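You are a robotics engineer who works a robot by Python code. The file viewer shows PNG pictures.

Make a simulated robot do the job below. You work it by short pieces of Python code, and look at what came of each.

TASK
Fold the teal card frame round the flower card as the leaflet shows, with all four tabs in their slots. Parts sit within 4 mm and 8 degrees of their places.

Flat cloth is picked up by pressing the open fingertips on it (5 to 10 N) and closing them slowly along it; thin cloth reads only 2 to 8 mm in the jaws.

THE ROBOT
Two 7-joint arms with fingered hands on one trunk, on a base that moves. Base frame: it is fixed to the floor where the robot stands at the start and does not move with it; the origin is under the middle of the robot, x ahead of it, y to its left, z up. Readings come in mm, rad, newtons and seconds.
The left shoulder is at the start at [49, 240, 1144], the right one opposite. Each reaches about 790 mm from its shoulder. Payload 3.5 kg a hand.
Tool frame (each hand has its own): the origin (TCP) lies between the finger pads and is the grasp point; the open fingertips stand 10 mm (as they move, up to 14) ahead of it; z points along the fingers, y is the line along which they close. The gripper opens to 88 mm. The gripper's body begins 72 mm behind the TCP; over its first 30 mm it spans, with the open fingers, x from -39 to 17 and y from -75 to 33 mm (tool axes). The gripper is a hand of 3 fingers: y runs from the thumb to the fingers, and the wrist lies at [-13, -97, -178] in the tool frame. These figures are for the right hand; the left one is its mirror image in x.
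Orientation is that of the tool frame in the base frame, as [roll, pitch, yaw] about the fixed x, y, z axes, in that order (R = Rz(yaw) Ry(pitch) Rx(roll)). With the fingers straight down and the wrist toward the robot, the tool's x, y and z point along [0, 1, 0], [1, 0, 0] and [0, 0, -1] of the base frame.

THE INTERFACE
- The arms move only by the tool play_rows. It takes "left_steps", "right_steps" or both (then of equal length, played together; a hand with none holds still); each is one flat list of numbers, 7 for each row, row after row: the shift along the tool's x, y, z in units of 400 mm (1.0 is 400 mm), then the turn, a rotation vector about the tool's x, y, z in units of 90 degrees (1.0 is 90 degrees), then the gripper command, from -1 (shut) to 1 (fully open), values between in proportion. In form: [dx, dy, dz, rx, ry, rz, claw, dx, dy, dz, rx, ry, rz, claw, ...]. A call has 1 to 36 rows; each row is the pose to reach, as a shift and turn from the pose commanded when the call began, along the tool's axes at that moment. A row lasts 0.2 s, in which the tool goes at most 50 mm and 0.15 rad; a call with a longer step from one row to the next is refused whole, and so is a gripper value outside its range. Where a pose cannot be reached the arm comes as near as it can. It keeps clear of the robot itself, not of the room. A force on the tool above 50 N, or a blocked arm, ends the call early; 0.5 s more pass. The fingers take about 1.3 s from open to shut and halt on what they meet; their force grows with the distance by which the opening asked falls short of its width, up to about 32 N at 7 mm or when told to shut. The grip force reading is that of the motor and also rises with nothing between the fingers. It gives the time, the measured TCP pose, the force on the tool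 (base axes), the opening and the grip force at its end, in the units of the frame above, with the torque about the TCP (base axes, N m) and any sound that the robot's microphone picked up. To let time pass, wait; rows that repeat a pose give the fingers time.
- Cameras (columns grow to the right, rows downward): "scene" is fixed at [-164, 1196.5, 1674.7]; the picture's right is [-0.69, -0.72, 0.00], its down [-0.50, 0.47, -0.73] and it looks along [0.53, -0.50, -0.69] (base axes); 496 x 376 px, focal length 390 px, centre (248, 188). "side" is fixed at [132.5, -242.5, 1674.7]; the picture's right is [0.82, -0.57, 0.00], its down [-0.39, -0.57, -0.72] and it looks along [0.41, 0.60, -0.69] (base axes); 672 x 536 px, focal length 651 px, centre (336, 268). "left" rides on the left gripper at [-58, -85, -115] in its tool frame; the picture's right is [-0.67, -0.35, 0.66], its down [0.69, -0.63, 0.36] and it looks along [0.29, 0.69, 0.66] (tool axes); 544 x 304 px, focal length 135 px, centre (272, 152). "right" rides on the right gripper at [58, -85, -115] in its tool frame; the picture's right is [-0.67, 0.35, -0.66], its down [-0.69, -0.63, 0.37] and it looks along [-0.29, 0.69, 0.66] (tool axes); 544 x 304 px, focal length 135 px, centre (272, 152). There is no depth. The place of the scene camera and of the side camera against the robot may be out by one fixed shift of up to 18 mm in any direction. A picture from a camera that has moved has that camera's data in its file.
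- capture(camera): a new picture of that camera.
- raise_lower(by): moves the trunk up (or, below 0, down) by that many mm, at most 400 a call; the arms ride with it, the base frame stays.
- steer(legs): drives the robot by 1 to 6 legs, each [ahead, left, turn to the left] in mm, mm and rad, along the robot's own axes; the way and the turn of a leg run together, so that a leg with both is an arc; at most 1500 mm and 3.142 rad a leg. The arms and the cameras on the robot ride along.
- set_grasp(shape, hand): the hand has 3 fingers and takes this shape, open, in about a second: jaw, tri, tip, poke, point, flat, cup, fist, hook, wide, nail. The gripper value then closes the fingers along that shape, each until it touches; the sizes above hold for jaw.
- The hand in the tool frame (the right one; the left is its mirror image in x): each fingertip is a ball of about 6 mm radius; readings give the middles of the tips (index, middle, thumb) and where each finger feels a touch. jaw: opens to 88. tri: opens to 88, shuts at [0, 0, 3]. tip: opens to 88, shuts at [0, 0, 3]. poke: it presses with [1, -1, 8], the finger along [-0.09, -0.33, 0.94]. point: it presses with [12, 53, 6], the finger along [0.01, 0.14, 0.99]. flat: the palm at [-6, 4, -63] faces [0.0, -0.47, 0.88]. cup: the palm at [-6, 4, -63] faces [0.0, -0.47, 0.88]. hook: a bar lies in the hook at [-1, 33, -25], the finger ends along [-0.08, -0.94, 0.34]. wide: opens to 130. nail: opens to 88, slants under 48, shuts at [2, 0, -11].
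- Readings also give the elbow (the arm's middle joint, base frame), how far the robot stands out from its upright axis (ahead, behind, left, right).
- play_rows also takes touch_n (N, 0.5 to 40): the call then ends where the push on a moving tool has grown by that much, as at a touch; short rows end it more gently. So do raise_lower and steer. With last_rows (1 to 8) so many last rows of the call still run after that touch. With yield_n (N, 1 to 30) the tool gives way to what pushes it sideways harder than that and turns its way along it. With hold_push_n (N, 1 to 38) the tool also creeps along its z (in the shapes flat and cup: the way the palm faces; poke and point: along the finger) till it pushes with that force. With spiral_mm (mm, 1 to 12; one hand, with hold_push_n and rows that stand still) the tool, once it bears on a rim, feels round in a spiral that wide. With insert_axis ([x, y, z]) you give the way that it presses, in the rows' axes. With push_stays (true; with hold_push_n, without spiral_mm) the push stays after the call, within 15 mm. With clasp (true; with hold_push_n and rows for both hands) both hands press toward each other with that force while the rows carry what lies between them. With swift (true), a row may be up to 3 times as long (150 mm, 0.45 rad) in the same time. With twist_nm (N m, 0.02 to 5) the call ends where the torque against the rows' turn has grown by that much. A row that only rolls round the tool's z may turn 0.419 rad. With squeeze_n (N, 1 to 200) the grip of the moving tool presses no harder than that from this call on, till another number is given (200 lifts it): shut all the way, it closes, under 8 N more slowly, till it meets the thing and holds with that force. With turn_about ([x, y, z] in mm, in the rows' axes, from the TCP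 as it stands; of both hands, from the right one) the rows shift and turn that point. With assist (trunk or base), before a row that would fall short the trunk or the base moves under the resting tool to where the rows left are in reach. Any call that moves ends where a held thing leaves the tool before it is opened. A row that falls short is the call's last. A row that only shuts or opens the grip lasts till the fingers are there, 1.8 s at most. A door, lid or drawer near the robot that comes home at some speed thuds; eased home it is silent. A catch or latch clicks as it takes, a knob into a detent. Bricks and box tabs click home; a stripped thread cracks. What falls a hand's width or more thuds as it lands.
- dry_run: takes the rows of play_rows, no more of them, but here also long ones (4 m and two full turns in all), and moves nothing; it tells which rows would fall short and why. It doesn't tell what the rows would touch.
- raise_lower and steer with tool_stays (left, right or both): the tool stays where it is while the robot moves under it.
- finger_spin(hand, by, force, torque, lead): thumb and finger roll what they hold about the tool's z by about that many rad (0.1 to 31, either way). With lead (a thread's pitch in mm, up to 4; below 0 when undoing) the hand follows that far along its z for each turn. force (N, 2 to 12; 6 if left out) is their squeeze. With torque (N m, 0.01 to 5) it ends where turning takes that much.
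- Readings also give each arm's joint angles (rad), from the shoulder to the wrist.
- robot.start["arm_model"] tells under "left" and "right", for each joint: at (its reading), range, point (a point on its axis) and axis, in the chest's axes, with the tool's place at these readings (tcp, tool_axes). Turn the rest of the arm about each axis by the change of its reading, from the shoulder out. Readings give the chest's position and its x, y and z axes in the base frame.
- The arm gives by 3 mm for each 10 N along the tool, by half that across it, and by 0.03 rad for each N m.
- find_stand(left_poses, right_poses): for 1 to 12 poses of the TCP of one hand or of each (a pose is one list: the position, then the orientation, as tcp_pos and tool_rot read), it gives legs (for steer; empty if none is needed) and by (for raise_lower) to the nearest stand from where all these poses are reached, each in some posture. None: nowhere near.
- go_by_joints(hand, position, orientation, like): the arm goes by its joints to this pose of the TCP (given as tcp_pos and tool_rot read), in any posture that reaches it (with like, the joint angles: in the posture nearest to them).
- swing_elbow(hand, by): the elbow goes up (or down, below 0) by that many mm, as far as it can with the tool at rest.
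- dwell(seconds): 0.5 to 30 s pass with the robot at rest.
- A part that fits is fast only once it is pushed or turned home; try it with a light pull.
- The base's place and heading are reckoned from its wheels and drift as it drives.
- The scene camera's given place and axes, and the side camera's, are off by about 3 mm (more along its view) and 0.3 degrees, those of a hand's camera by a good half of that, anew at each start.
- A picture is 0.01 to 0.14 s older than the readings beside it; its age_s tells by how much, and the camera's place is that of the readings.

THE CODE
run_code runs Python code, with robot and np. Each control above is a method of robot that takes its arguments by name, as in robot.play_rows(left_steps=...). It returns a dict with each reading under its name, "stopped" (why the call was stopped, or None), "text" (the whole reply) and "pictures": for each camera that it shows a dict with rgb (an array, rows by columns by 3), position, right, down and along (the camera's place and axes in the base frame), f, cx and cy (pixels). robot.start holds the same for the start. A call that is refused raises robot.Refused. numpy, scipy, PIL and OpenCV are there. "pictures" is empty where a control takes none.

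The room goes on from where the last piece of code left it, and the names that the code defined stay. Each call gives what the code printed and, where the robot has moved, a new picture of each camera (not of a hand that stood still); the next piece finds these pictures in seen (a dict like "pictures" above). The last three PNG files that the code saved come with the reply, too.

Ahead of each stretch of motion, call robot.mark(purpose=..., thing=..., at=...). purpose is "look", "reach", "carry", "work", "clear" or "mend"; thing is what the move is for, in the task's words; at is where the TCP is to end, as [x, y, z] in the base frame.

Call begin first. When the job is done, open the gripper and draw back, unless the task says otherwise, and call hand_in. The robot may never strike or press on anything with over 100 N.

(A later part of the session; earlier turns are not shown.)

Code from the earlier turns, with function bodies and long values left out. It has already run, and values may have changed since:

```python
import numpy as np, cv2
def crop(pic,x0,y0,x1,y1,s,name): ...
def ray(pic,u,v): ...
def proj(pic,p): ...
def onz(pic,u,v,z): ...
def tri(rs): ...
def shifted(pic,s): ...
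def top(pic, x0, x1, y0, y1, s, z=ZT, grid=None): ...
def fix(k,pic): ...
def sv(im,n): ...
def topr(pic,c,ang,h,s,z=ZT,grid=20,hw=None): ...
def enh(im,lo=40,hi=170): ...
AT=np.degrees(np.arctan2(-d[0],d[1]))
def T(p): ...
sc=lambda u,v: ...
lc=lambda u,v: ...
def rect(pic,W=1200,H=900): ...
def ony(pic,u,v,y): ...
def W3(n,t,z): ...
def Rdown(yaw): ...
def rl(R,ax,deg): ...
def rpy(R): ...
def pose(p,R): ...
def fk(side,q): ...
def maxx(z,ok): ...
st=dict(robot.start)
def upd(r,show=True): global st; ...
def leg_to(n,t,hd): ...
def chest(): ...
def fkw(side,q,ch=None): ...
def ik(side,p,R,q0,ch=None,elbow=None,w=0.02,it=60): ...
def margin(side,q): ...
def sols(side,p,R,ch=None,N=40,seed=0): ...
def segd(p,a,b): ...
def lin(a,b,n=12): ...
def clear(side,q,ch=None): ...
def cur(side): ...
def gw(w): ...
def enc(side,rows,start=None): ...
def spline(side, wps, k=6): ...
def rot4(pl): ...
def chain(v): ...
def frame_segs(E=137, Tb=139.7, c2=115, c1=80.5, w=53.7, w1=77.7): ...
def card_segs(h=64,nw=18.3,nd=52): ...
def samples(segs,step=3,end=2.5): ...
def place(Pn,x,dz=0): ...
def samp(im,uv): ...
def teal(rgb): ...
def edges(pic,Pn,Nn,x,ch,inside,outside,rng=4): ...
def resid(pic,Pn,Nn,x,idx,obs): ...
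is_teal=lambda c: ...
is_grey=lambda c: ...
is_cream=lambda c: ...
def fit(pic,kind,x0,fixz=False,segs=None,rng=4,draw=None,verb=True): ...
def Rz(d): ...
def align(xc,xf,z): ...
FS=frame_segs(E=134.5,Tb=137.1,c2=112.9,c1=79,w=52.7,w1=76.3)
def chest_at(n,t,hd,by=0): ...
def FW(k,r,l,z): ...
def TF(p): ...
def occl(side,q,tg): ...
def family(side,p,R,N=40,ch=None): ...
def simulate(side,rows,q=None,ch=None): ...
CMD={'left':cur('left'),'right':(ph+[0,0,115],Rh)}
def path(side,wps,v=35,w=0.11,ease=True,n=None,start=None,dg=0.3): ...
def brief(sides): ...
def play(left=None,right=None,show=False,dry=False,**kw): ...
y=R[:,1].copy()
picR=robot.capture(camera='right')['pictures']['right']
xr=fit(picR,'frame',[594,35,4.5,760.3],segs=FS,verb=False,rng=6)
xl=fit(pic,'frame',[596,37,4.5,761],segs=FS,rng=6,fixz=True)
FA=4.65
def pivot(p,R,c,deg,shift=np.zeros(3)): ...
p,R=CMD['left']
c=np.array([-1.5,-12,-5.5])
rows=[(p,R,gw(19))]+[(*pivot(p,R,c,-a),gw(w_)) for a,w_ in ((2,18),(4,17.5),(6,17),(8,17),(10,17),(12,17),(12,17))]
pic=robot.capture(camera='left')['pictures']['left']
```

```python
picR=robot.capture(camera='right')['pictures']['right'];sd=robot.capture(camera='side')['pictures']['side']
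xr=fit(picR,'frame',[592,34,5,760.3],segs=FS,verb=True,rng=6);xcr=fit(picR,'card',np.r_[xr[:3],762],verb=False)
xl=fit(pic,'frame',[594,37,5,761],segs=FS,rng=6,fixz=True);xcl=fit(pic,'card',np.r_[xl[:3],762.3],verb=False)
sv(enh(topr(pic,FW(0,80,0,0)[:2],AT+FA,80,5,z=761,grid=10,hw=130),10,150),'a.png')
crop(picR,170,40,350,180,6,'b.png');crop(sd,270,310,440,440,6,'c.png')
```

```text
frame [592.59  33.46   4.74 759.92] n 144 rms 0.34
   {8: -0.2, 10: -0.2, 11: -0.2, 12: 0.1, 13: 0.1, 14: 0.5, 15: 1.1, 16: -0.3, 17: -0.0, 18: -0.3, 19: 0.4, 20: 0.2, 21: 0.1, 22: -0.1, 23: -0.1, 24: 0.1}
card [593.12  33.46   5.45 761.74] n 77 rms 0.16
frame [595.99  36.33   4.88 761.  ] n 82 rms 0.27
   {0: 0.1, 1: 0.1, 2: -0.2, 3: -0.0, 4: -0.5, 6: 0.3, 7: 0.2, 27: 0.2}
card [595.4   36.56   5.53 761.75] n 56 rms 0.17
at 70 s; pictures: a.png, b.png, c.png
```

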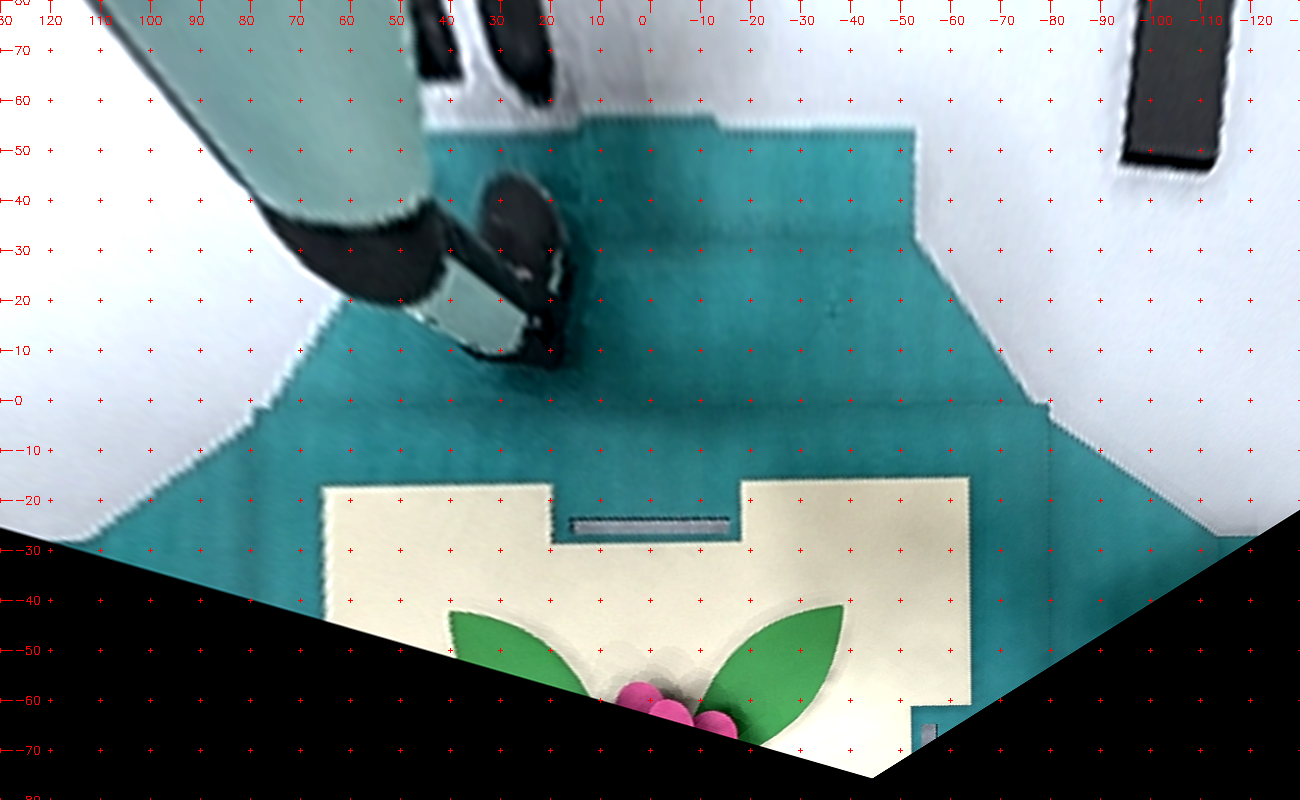

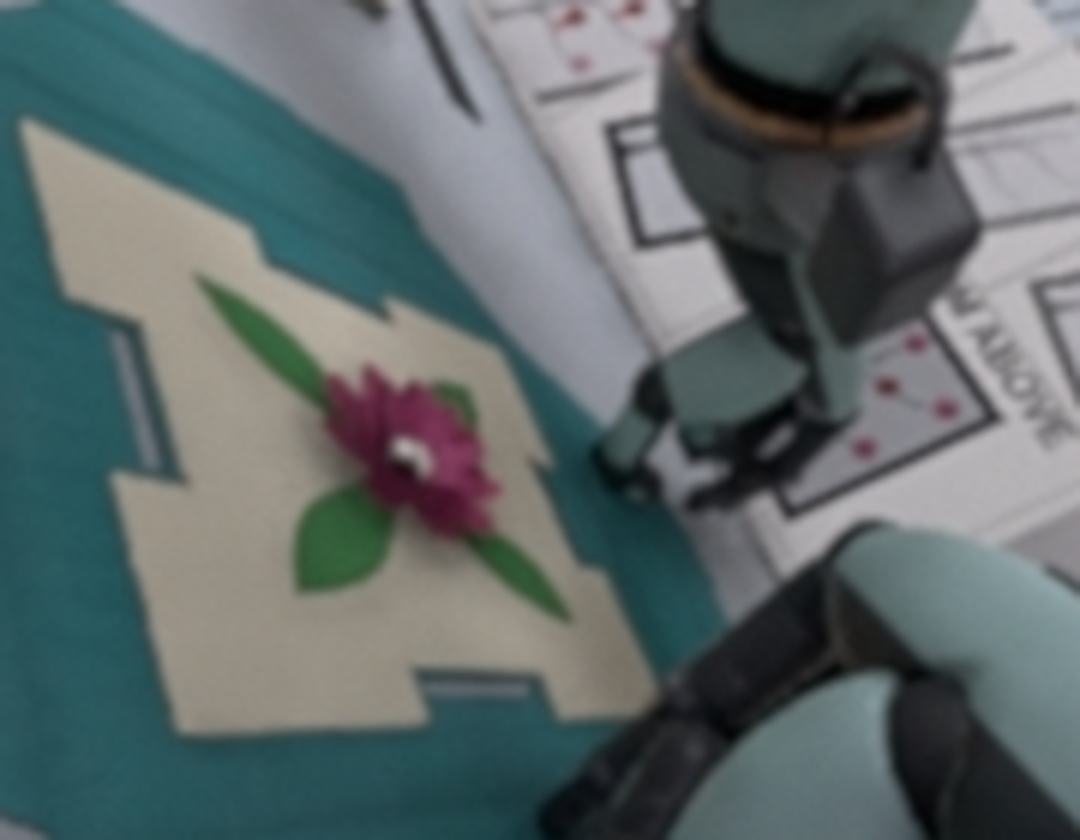

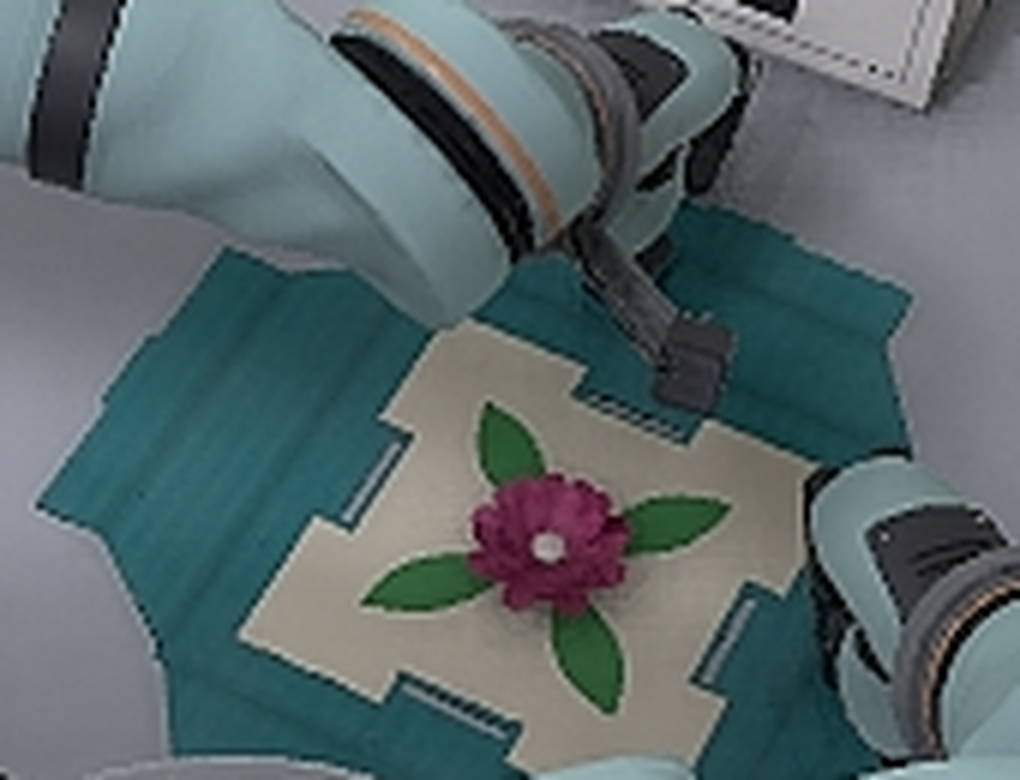

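```python
FC=np.array([595.8,36.6]);FA=4.85
robot.mark(purpose='mend',thing='far flap of the teal frame',at=FW(0,121,23,756).tolist())
pR,RR=CMD['right']
r=play(right=[(pR,RR,1)]*4,hold_push_n=11,push_stays=True)
RL0=rl(Rdown(FA),'x',1.5)
rows=path('left',[(FW(0,122,23,761),rl(RL0,'x',-5),gw(28)),(FW(0,121.5,23,759),RL0,gw(28)),(FW(0,121.5,23,757),RL0,gw(28))],v=5,w=.06,ease=False,dg=1)
r=play(left=rows)
p,R=CMD['left']
r=play(left=[(p,R,gw(28))]*4,hold_push_n=5)
```

```text
t 71.7 stopped: None {'left_mean force': [4.11, 3.13, 12.0], 'left_touch': [None, None, [0.6, -34.7, -8.1]], 'right_mean force': [-1.16, 0.23, 9.8], 'right_still pressing with': 11, 'right_touch': [[4.1, 4.3, 9.0], None, None], "right joints allow a turn about the tool's z of": [1.396, -3.316]}
right TF [ -0.3 -92.6 768.3] dev [-0.8 -2.4  2.9] F [0.1 0.9 7.1] w 0.0 gf 0.0 elb [ 451. -326. 1146.] q [1.435, 1.143, -2.096, 1.986, -0.442, -0.483, 2.215]
   tips [[1.9, 1.0, 3.1], [5.0, -2.3, -35.6]] -> idx [ -0.3 -90.  765.5] th [-11.  -95.1 802.6]
   left touch at ['-', '-', [86.1, 23.7, 759.1]]
   right touch at [[1.7, -85.5, 760.4], '-', '-']
t 73.7 stopped: None {'left_touch': [None, None, [1.0, -16.7, -4.4]], 'right_still pressing with': 11, 'right_touch': [[4.1, 4.8, 8.6], None, None], "left joints allow a turn about the tool's z of": [1.745, -0.698]}
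left TF [120.3  22.8 756.2] dev [-1.2 -0.3 -0.8] F [-0.6  0.1  1.9] w 28.4 gf 0.0 elb [472. 322. 980.] q [1.124, 0.136, -1.121, 1.129, 0.77, -1.52, 1.775]
   tips [[-1.0, 20.2, -10.4], [-1.5, -21.2, -12.0]] -> idx [140.7  21.8 766.2] th [ 99.3  21.3 768.7]
   left touch at ['-', '-', [103.7, 23.8, 761.0]]
   right touch at [[2.1, -85.2, 761.2], '-', '-']
t 75.0 stopped: None {'left_mean force': [-0.77, -0.03, 4.71], 'left_touch': [[-4.3, 17.2, -3.6], None, [1.4, -16.5, -4.7]], 'right_mean force': [0.37, -0.57, 10.84], 'right_still pressing with': 11, 'right_touch': [[3.8, 3.1, 8.6], None, None], "left joints allow a turn about the tool's z of": [1.745, -0.698]}
left TF [120.6  22.3 756. ] dev [-0.8 -0.8  1.5] F [-1.5  0.8  4.2] w 28.4 gf 0.1 elb [474. 319. 983.] q [1.126, 0.133, -1.121, 1.121, 0.77, -1.515, 1.77]
   tips [[-1.0, 20.2, -10.4], [-1.5, -21.2, -12.0]] -> idx [141.   21.3 766. ] th [ 99.6  20.8 768.5]
   left touch at [[137.9, 18.0, 759.2], '-', [104.2, 23.7, 761.1]]
   right touch at [[1.0, -86.6, 760.9], '-', '-']
at 75 s; pictures: scene, left, side
```

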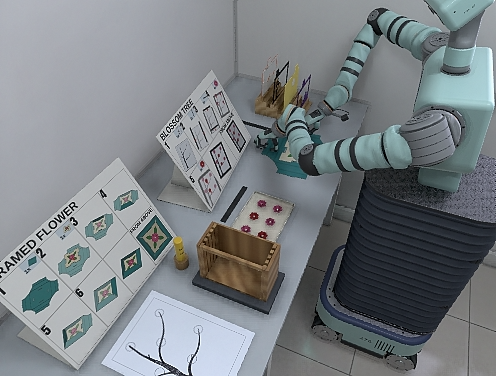

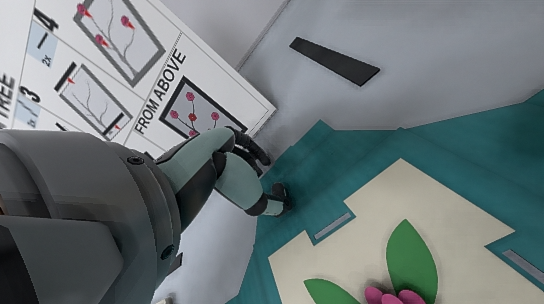

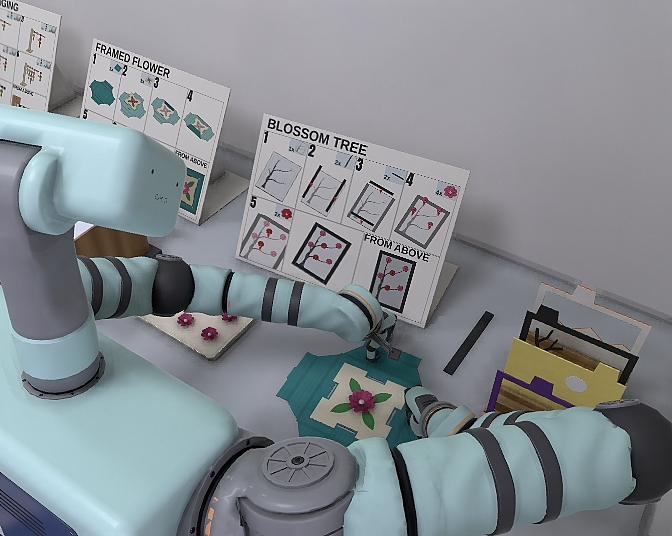

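```python
robot.mark(purpose='work',thing='far flap of the teal frame',at=FW(0,115,23,758).tolist())
p,R=CMD['left'];y=R[:,1].copy();y[2]=0
r=play(left=[(p-y*1.5,R,-1),(p-y*2.5,R,-1),(p-y*2.5,R,-1)],hold_push_n=4,squeeze_n=5)
pic=robot.capture(camera='left')['pictures']['left'];crop(pic,220,100,370,230,8,'a.png')
xl=fit(pic,'frame',np.r_[FC,FA,761],segs=FS,rng=6,fixz=True)
```

```text
t 76.1 stopped: None {'left_touch': [[-3.5, 12.7, -3.5], None, [-1.4, -10.7, -5.1]], 'right_still pressing with': 11, 'right_touch': [[3.8, 3.7, 8.8], None, None], "left joints allow a turn about the tool's z of": [1.745, -0.698]}
left TF [118.4  22.5 756.5] dev [-0.5 -0.5  1.2] F [ 1.4 -1.3  4.1] w 19.6 gf 0.1 elb [469. 322. 982.] q [1.119, 0.136, -1.121, 1.138, 0.766, -1.525, 1.78]
   tips [[-1.9, 16.4, -9.7], [-2.6, -13.1, -11.8]] -> idx [135.   20.6 765.9] th [105.6  19.9 768.6]
   left touch at [[131.2, 19.0, 759.8], '-', [107.8, 21.1, 761.8]]
   right touch at [[1.6, -86.1, 760.9], '-', '-']
frame [594.71  35.47   5.61 761.  ] n 81 rms 0.29
   {0: 0.1, 1: 0.2, 2: -0.3, 3: 0.0, 4: -0.4, 6: 0.5, 7: 0.2, 8: -0.4, 26: -0.3, 27: 0.1}
at 76 s; pictures: scene, left, side, a.png
```

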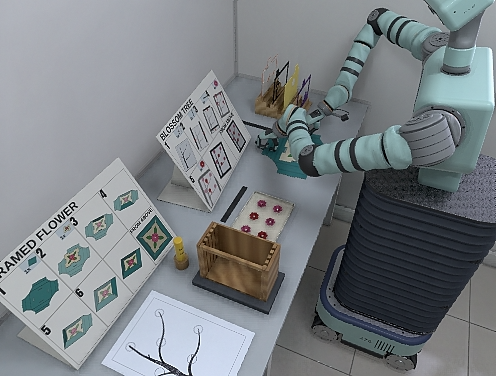

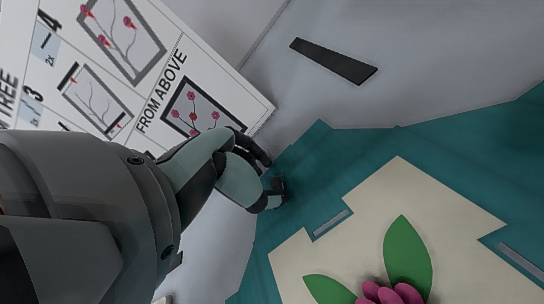

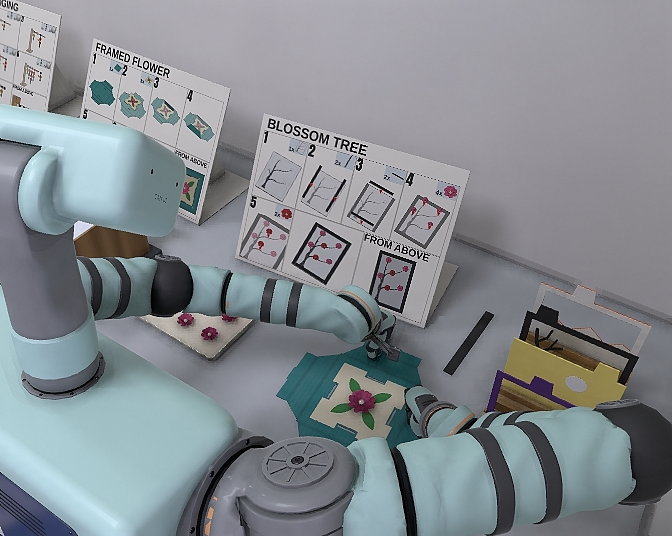

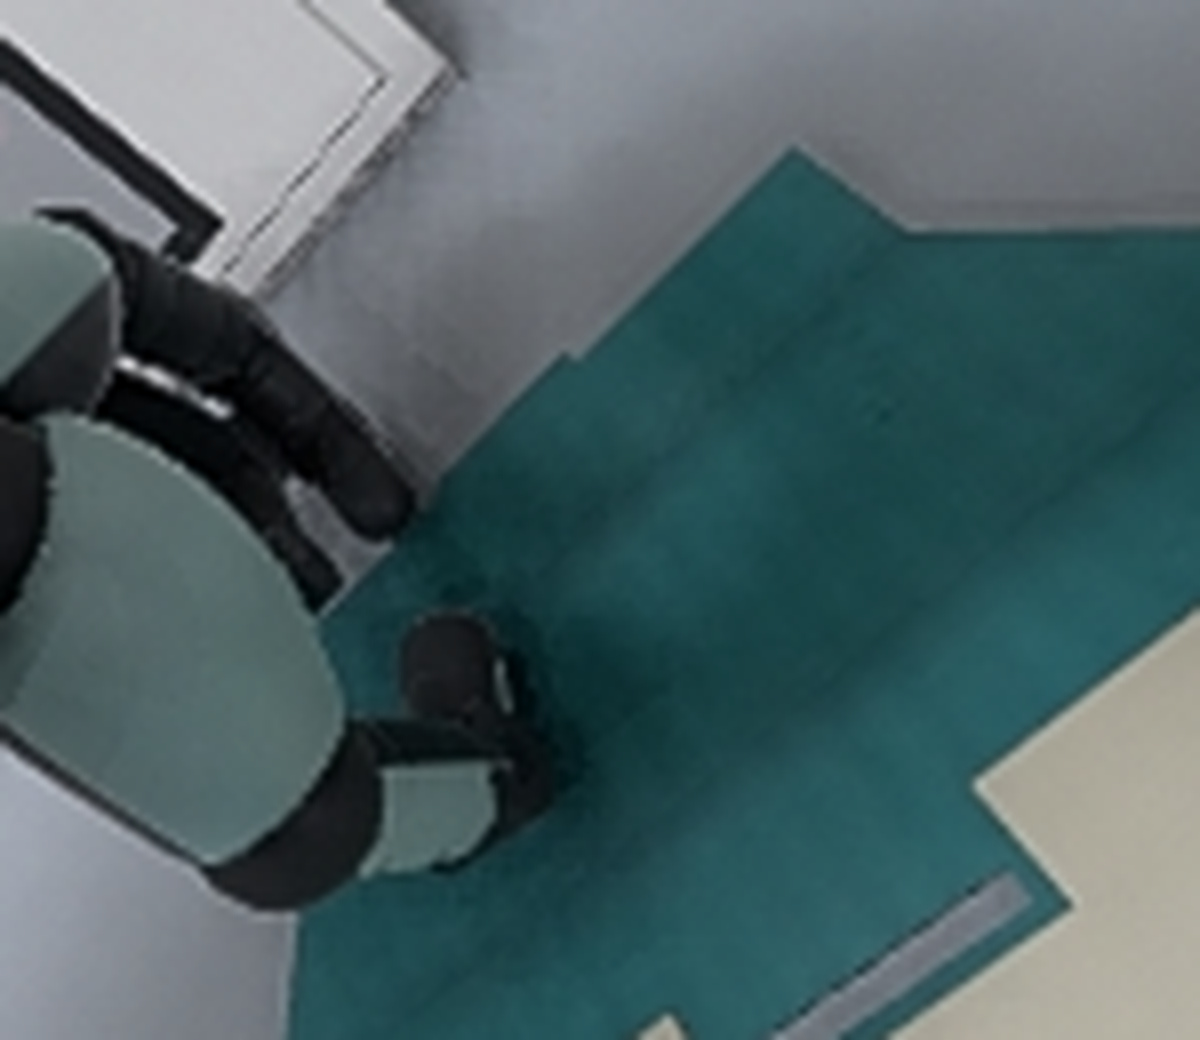

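```python
p,R=CMD['left'];c=np.array([-2,-9,-4.5])
rows=[(p,R,-1)]+[(*pivot(p,R,c,-a),-1) for a in (1.5,3,4.5,6,7.5,9,9)]
r=play(left=rows,hold_push_n=5)
pic=robot.capture(camera='left')['pictures']['left'];crop(pic,220,100,370,230,8,'a.png')
xl=fit(pic,'frame',np.r_[FC,FA,761],segs=FS,rng=6,fixz=True)
```

```text
t 78.0 stopped: None {'left_touch': [[2.8, 12.3, -6.9], None, [1.1, -12.7, -6.7]], 'right_still pressing with': 11, 'right_touch': [[3.9, 4.0, 8.8], None, None], "left joints allow a turn about the tool's z of": [1.047, -0.873]}
left TF [120.5  22.8 755.5] dev [ 0.6 -0.2  1.6] F [2.8 0.1 6. ] w 17.3 gf 5.1 elb [467. 328. 973.] q [1.082, 0.148, -1.18, 1.204, 0.585, -1.525, 1.894]
   tips [[-1.0, 14.7, -10.6], [-2.2, -10.7, -13.9]] -> idx [133.7  21.8 767.9] th [108.1  20.6 767.9]
   left touch at [[131.8, 25.6, 763.9], '-', [107.0, 23.9, 760.5]]
   right touch at [[1.9, -85.8, 761.0], '-', '-']
frame [595.22  35.06   5.73 761.  ] n 76 rms 0.5
   {0: -0.1, 1: 0.5, 2: 0.5, 3: 1.0, 4: 0.4, 6: 0.1, 7: -0.4, 8: -1.3, 27: -0.4}
at 78 s; pictures: scene, left, side, a.png
```

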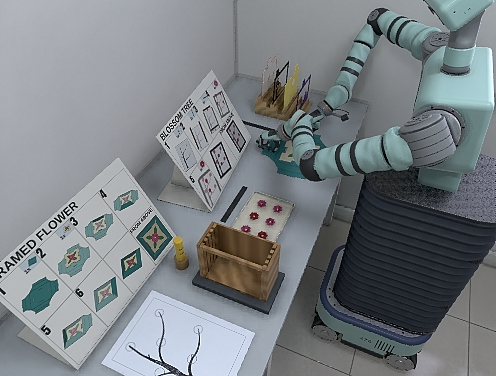

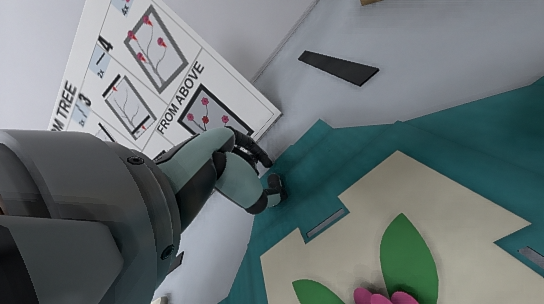

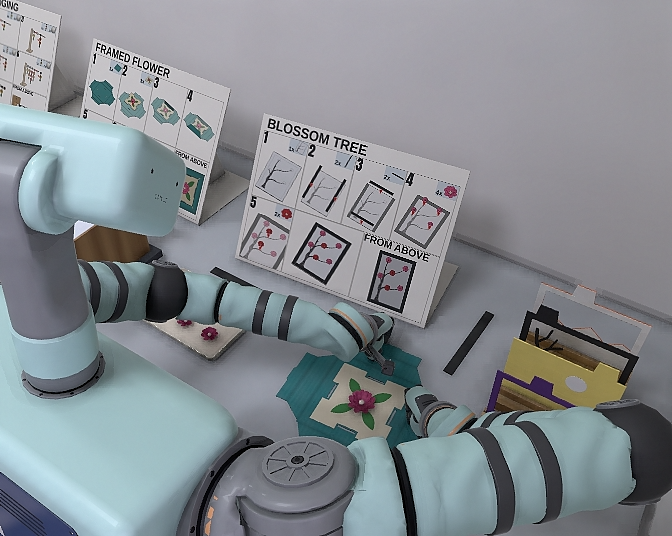

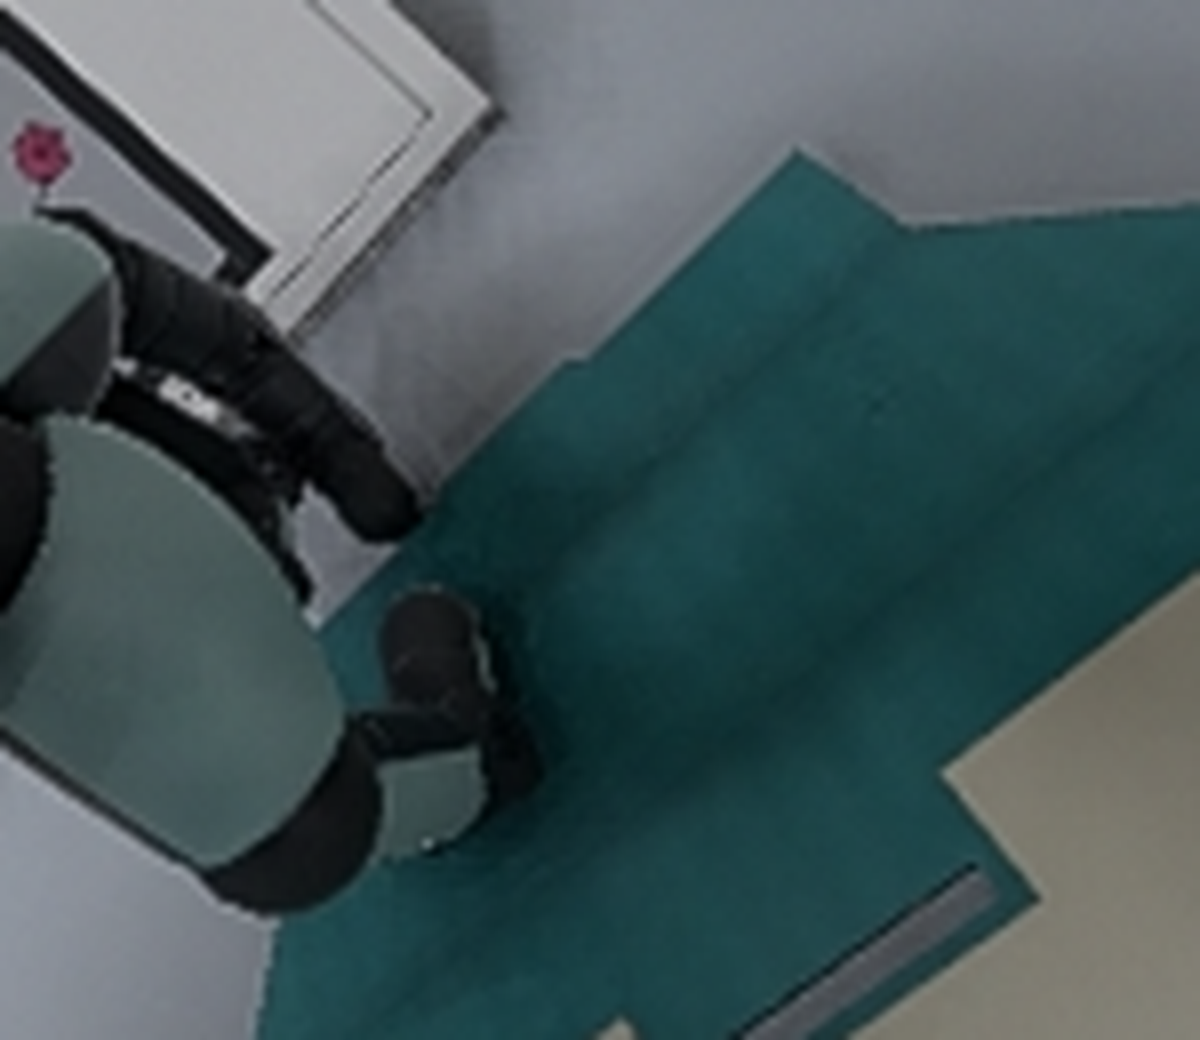

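```python
FC=np.array([594.8,35.3]);FA=5.7
C1,L1,L2=79.0,33.9,21.6;Z0=760.2
def tip(t1,t2,s=L2,off=0):
    a=np.radians(t1);b=np.radians(t1+t2)
    return np.array([C1+L1*np.cos(a)+s*np.cos(b)+off*np.sin(b),Z0+L1*np.sin(a)+s*np.sin(b)-off*np.cos(b)])
def rdir(k): return FW(k,1,0,0)-FW(k,0,0,0)
p,R=cur('left');t0=tip(0,8);print(t0,TF(p+R@np.array([0,12.3,-6.9])))
CM=CMD['left'];p=np.r_[CM[0][:2],p[2]];R=CM[1]
rows=[]
for t1,t2 in ((0,9),(0,14),(.5,21),(1,29),(2,37),(3,45),(4,53),(5,60),(5,60)):
    d=tip(t1,t2)-t0;rows.append((p+rdir(0)*(d[0]-0.6)+[0,0,d[1]],R,gw(16)))
r=play(left=rows)
pic=robot.capture(camera='left')['pictures']['left'];crop(pic,220,100,370,230,8,'a.png')
picR=robot.capture(camera='right')['pictures']['right'];crop(picR,230,60,330,160,10,'b.png')
```

```text
[134.29 763.21] [133.23  22.   763.95]
t 79.4 stopped: stopped in row 5 (left hand): the held thing left the tool; the commanded pose is now the measured one {'right_still pressing with': 11, 'right_touch': [[3.5, 2.8, 9.4], None, None], "left joints allow a turn about the tool's z of": [1.047, -0.873], 'stopped in row 5 (left hand)': 'the held thing left the tool; the commanded pose is now the measured one'}
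left TF [120.1  23.  760.2] dev [0. 0. 0.] F [-0.2  0.7  0.2] w 15.8 gf 0.0 elb [466. 333. 970.] q [1.075, 0.157, -1.166, 1.237, 0.59, -1.555, 1.897]
   tips [[-2.2, 13.9, -10.0], [-1.6, -15.1, -12.1]] -> idx [132.5  20.6 772. ] th [103.5  21.7 770.2]
   right touch at [[-0.1, -85.1, 760.8], '-', '-']
at 79 s; pictures: scene, left, side, a.png, b.png
```

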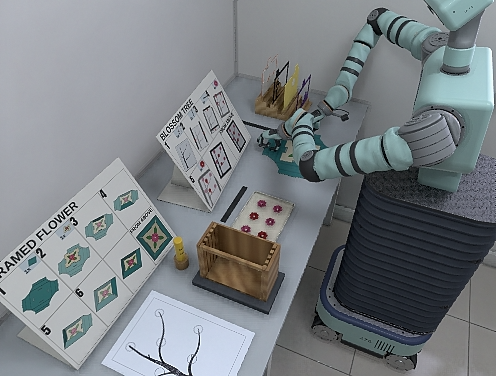

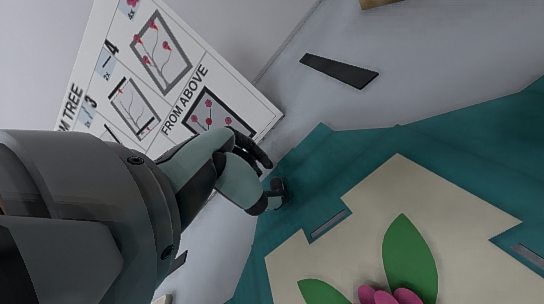

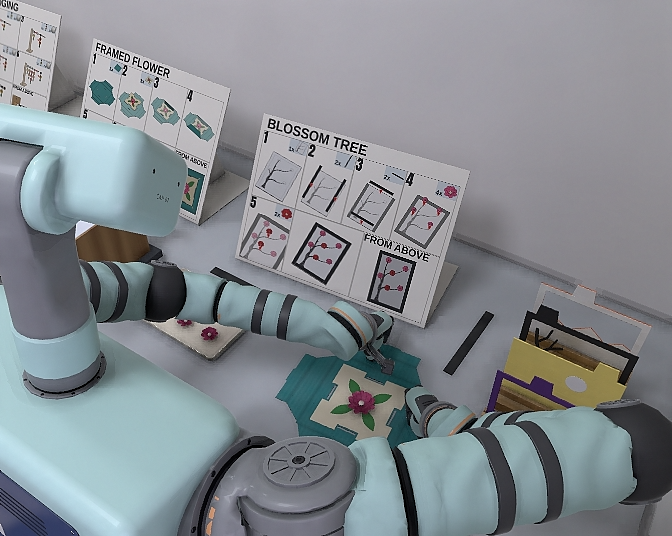

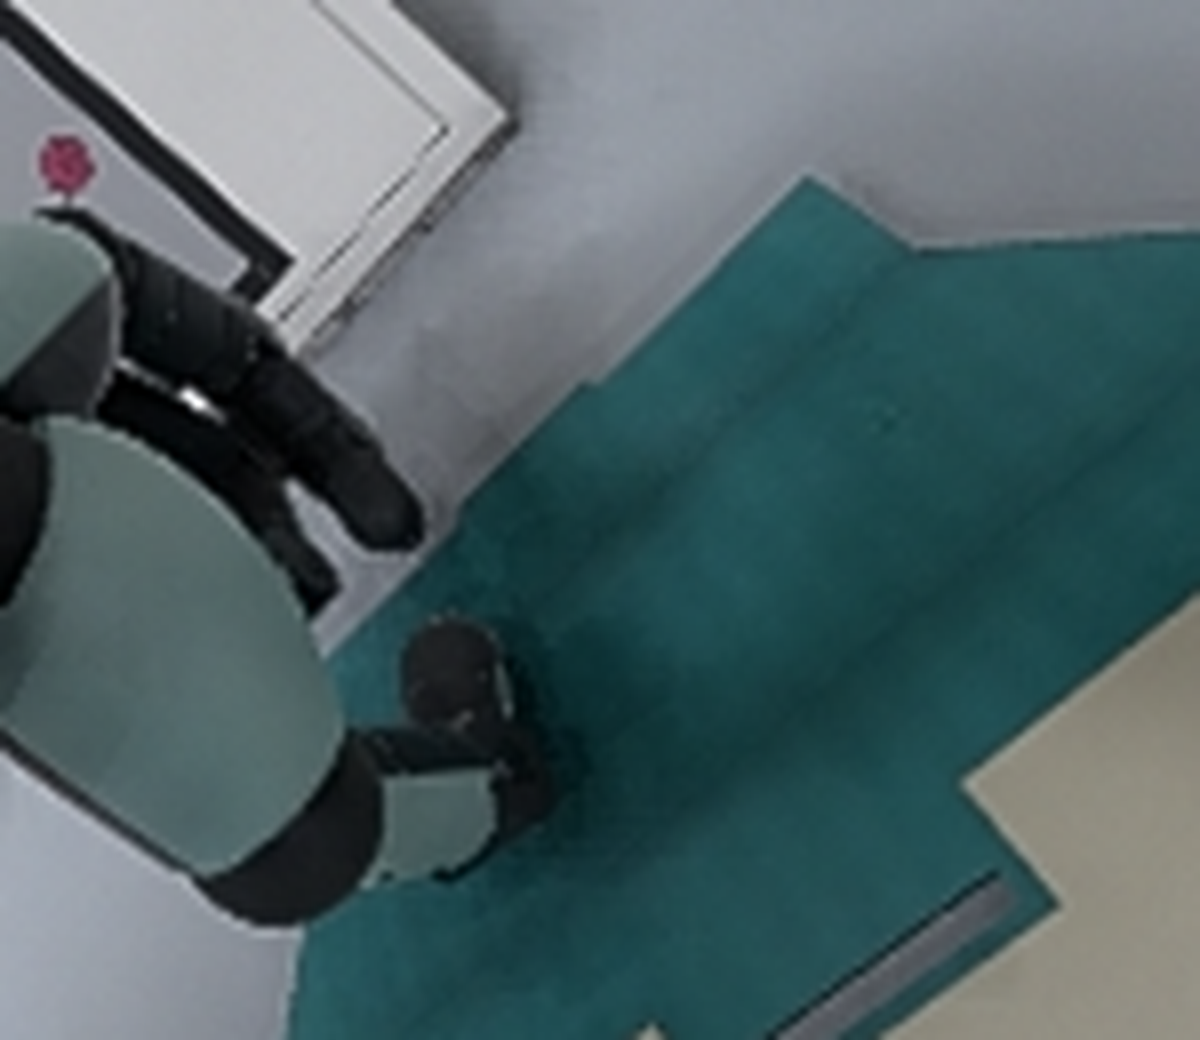

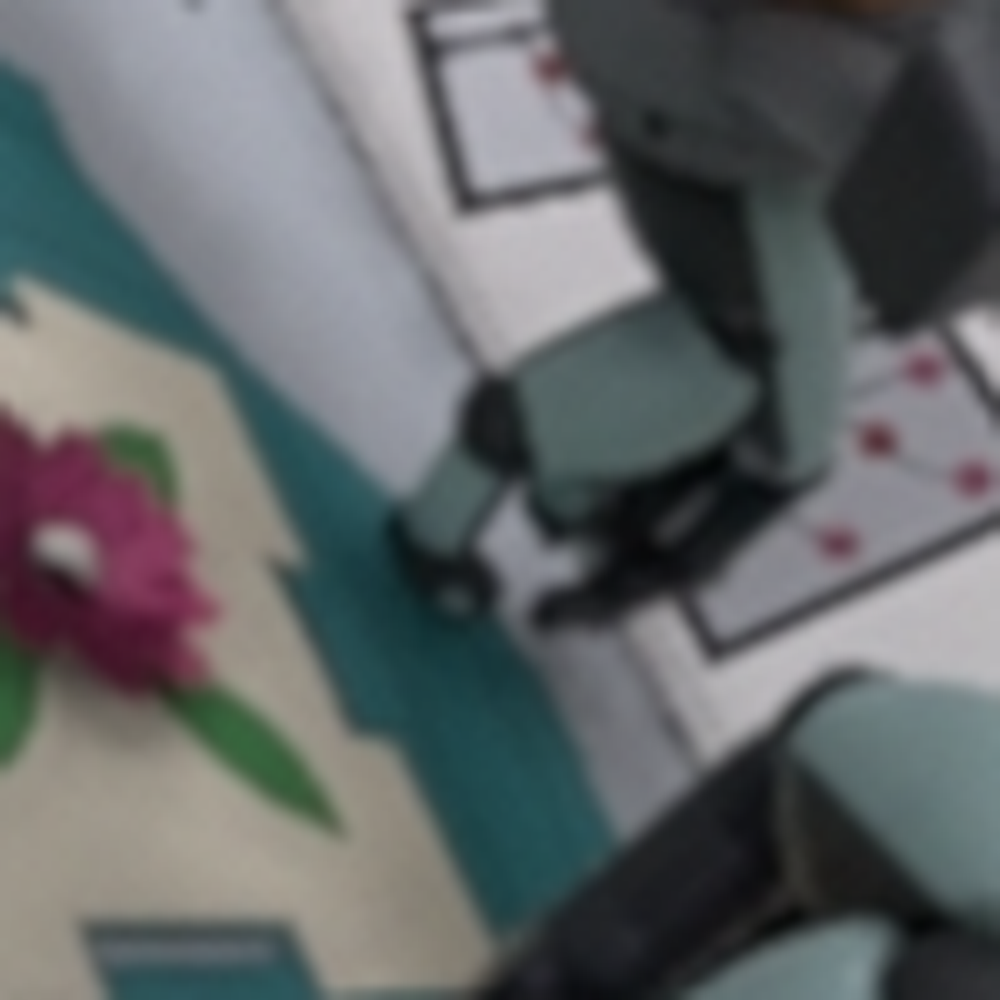

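```python
xl=fit(pic,'frame',np.r_[FC,FA,761],segs=FS,rng=6,fixz=True,verb=False);FC=xl[:2].copy();FA=xl[2]
robot.mark(purpose='mend',thing='far flap of the teal frame',at=FW(0,114,24,758).tolist())
RL0=rl(Rdown(FA),'x',6);nI=np.array([-1,17.0,-3.7])     # index nail tip at opening 28
def at(k,r_,l,z,R,c): return FW(k,r_,l,z)-R@c
rows=path('left',[(at(0,139.5,24,765,rl(RL0,'x',-6),nI),rl(RL0,'x',-6),gw(28)),(at(0,138.5,24,761,RL0,nI),RL0,gw(28))],v=5,w=.06,ease=False,dg=1)
r=play(left=rows)
rows=[(at(0,138.5,24,761,RL0,nI),RL0,gw(28))]*3+[(at(0,r_,24,761,RL0,nI),RL0,gw(28)) for r_ in (137,135.5,134,133,132,131.5,131.5,131.5,131.5)]
r=play(left=rows,hold_push_n=3)
pic=robot.capture(camera='left')['pictures']['left'];crop(pic,220,100,370,230,8,'a.png')
xl=fit(pic,'frame',np.r_[FC,FA,761],segs=FS,rng=6,fixz=True)
```

```text
frame [593.89  35.07   6.31 761.  ] n 86 rms 0.57
t 80.9 stopped: None {'right_still pressing with': 11, 'right_touch': [[4.2, 3.4, 7.4], None, None], "left joints allow a turn about the tool's z of": [1.571, -0.698]}
left TF [119.3  23.7 760.8] dev [-1.7 -1.5  1.7] F [ 0.4 -0.1 -0.5] w 27.8 gf 0.1 elb [475. 314. 980.] q [1.117, 0.124, -1.045, 1.11, 0.848, -1.581, 1.735]
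   tips [[-1.1, 19.2, -10.3], [-0.7, -20.7, -11.9]] -> idx [139.5  22.6 769. ] th [100.   23.  774.8]
   right touch at [[0.2, -84.7, 763.3], '-', '-']
t 83.6 stopped: None {'left_mean force': [2.82, 0.88, 3.99], 'left_touch': [[-1.6, 17.6, -3.4], None, None], 'right_mean force': [-1.31, -2.65, 11.36], 'right_still pressing with': 11, 'right_touch': [[4.0, 2.8, 8.9], None, None], "left joints allow a turn about the tool's z of": [1.745, -0.698]}
left TF [113.5  24.7 757.4] dev [-0.4 -0.4  1. ] F [ 3.8 -0.4  4.3] w 28.9 gf 0.1 elb [471. 321. 977.] q [1.101, 0.126, -1.049, 1.138, 0.836, -1.597, 1.756]
   tips [[-1.6, 21.5, -10.4], [-0.7, -20.7, -11.9]] -> idx [135.9  23.1 765.7] th [ 94.   24.  771.3]
   left touch at [[131.3, 23.1, 759.1], '-', '-']
   right touch at [[0.2, -85.2, 761.5], '-', '-']
frame [591.8   33.75   6.6  761.  ] n 80 rms 0.38
   {0: 0.1, 1: 0.2, 2: -0.3, 3: 0.2, 6: 0.6, 7: 0.2, 8: -0.6, 9: 1.2, 26: -0.2, 27: 0.1}
at 84 s; pictures: scene, left, side, a.png
```

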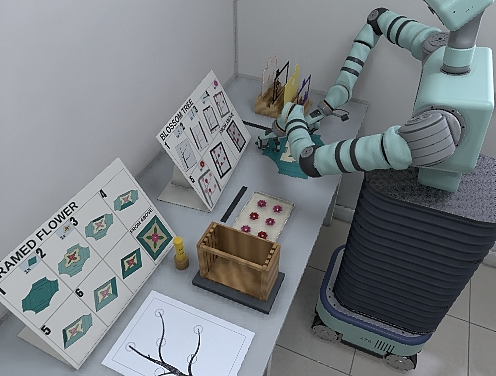

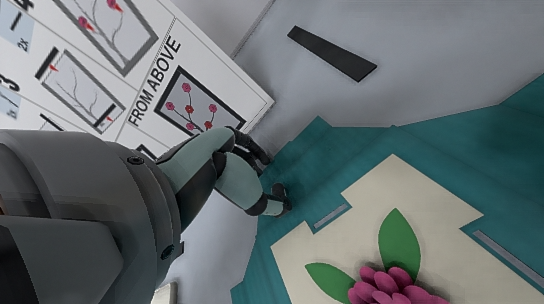

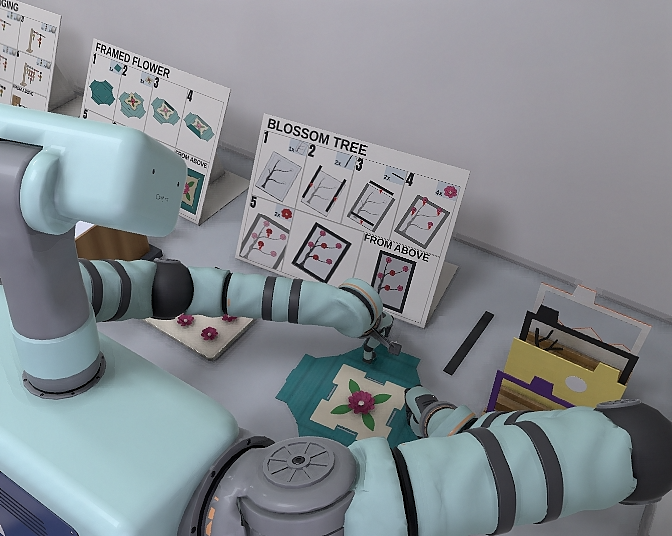

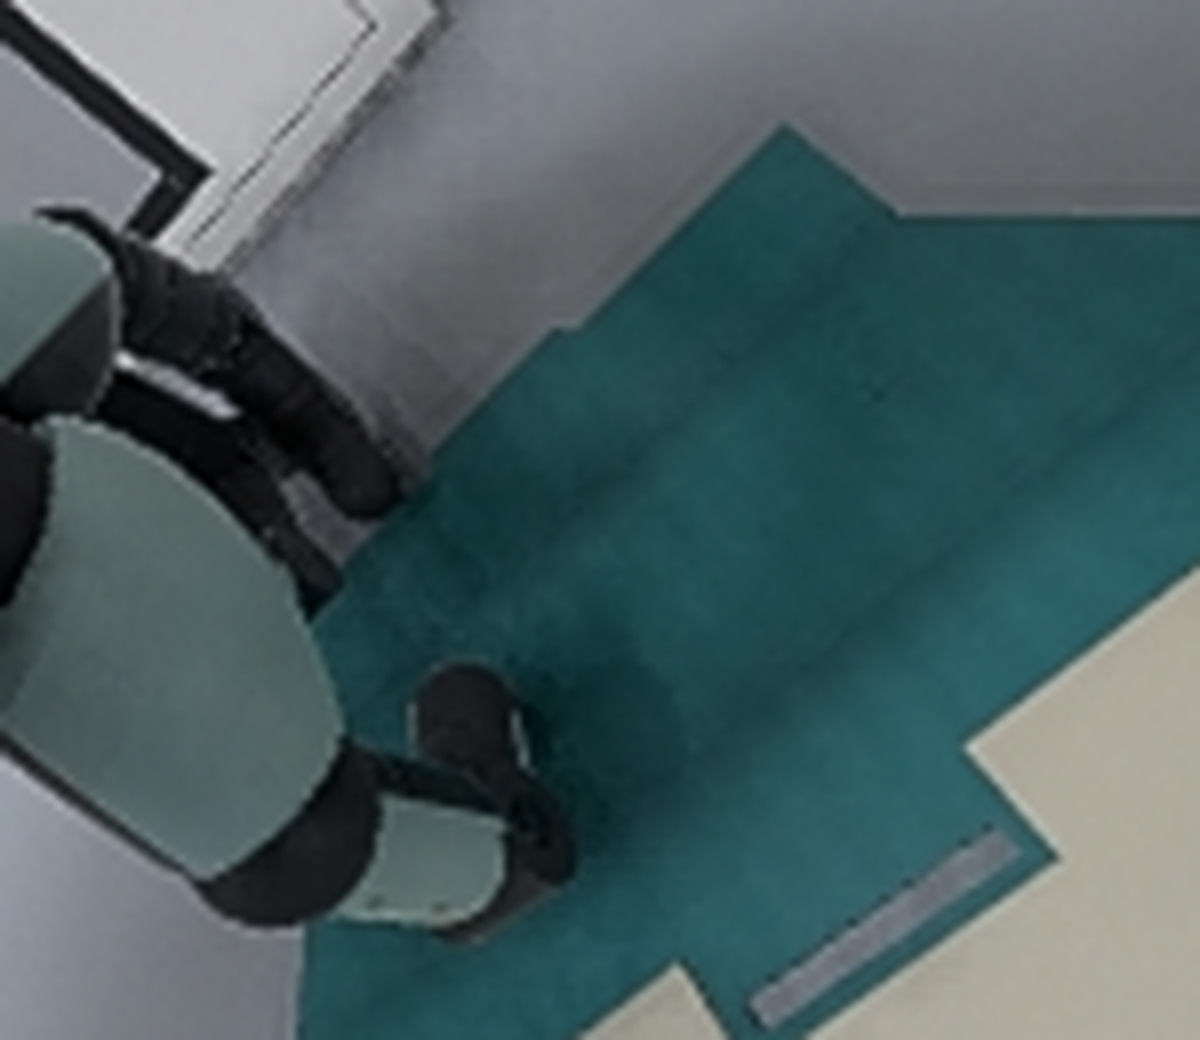

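```python
robot.mark(purpose='work',thing='far flap of the teal frame',at=FW(0,108,24,777).tolist())
p0,R=CMD['left'];p0=p0+[0,0,1.0]
rows=[]
for h,ov in ((1,.6),(3,1.2),(6,1.7),(9.5,2.1),(13,2.4),(16.5,2.7),(19,2.9),(19,2.9),(19,2.9),(19,2.9)):
    dr=np.sqrt(55.5**2-h*h)-55.5-ov;rows.append((p0+rdir(0)*dr+[0,0,h],R,gw(28)))
r=play(left=rows)
pic=robot.capture(camera='left')['pictures']['left'];crop(pic,220,100,370,230,8,'a.png')
picR=robot.capture(camera='right')['pictures']['right'];crop(picR,230,60,330,160,10,'b.png')
```

```text
t 86.1 stopped: None {'left_mean force': [0.04, -0.04, -0.21], 'right_mean force': [-2.38, -1.31, 11.74], 'right_still pressing with': 11, 'right_touch': [[4.3, 3.7, 9.5], None, None], "left joints allow a turn about the tool's z of": [1.745, -0.873]}
left TF [105.8  24.2 776.8] dev [-1.7 -1.   0.4] F [-0.2 -0.3  0.4] w 28.3 gf 0.0 elb [474. 323. 976.] q [1.098, 0.141, -1.019, 1.218, 0.873, -1.693, 1.789]
   tips [[-1.7, 19.4, -11.4], [-0.7, -20.7, -11.9]] -> idx [126.3  22.5 786.2] th [ 86.4  23.5 790.7]
   right touch at [[0.3, -84.2, 761.1], '-', '-']
at 86 s; pictures: scene, left, side, a.png, b.png
```

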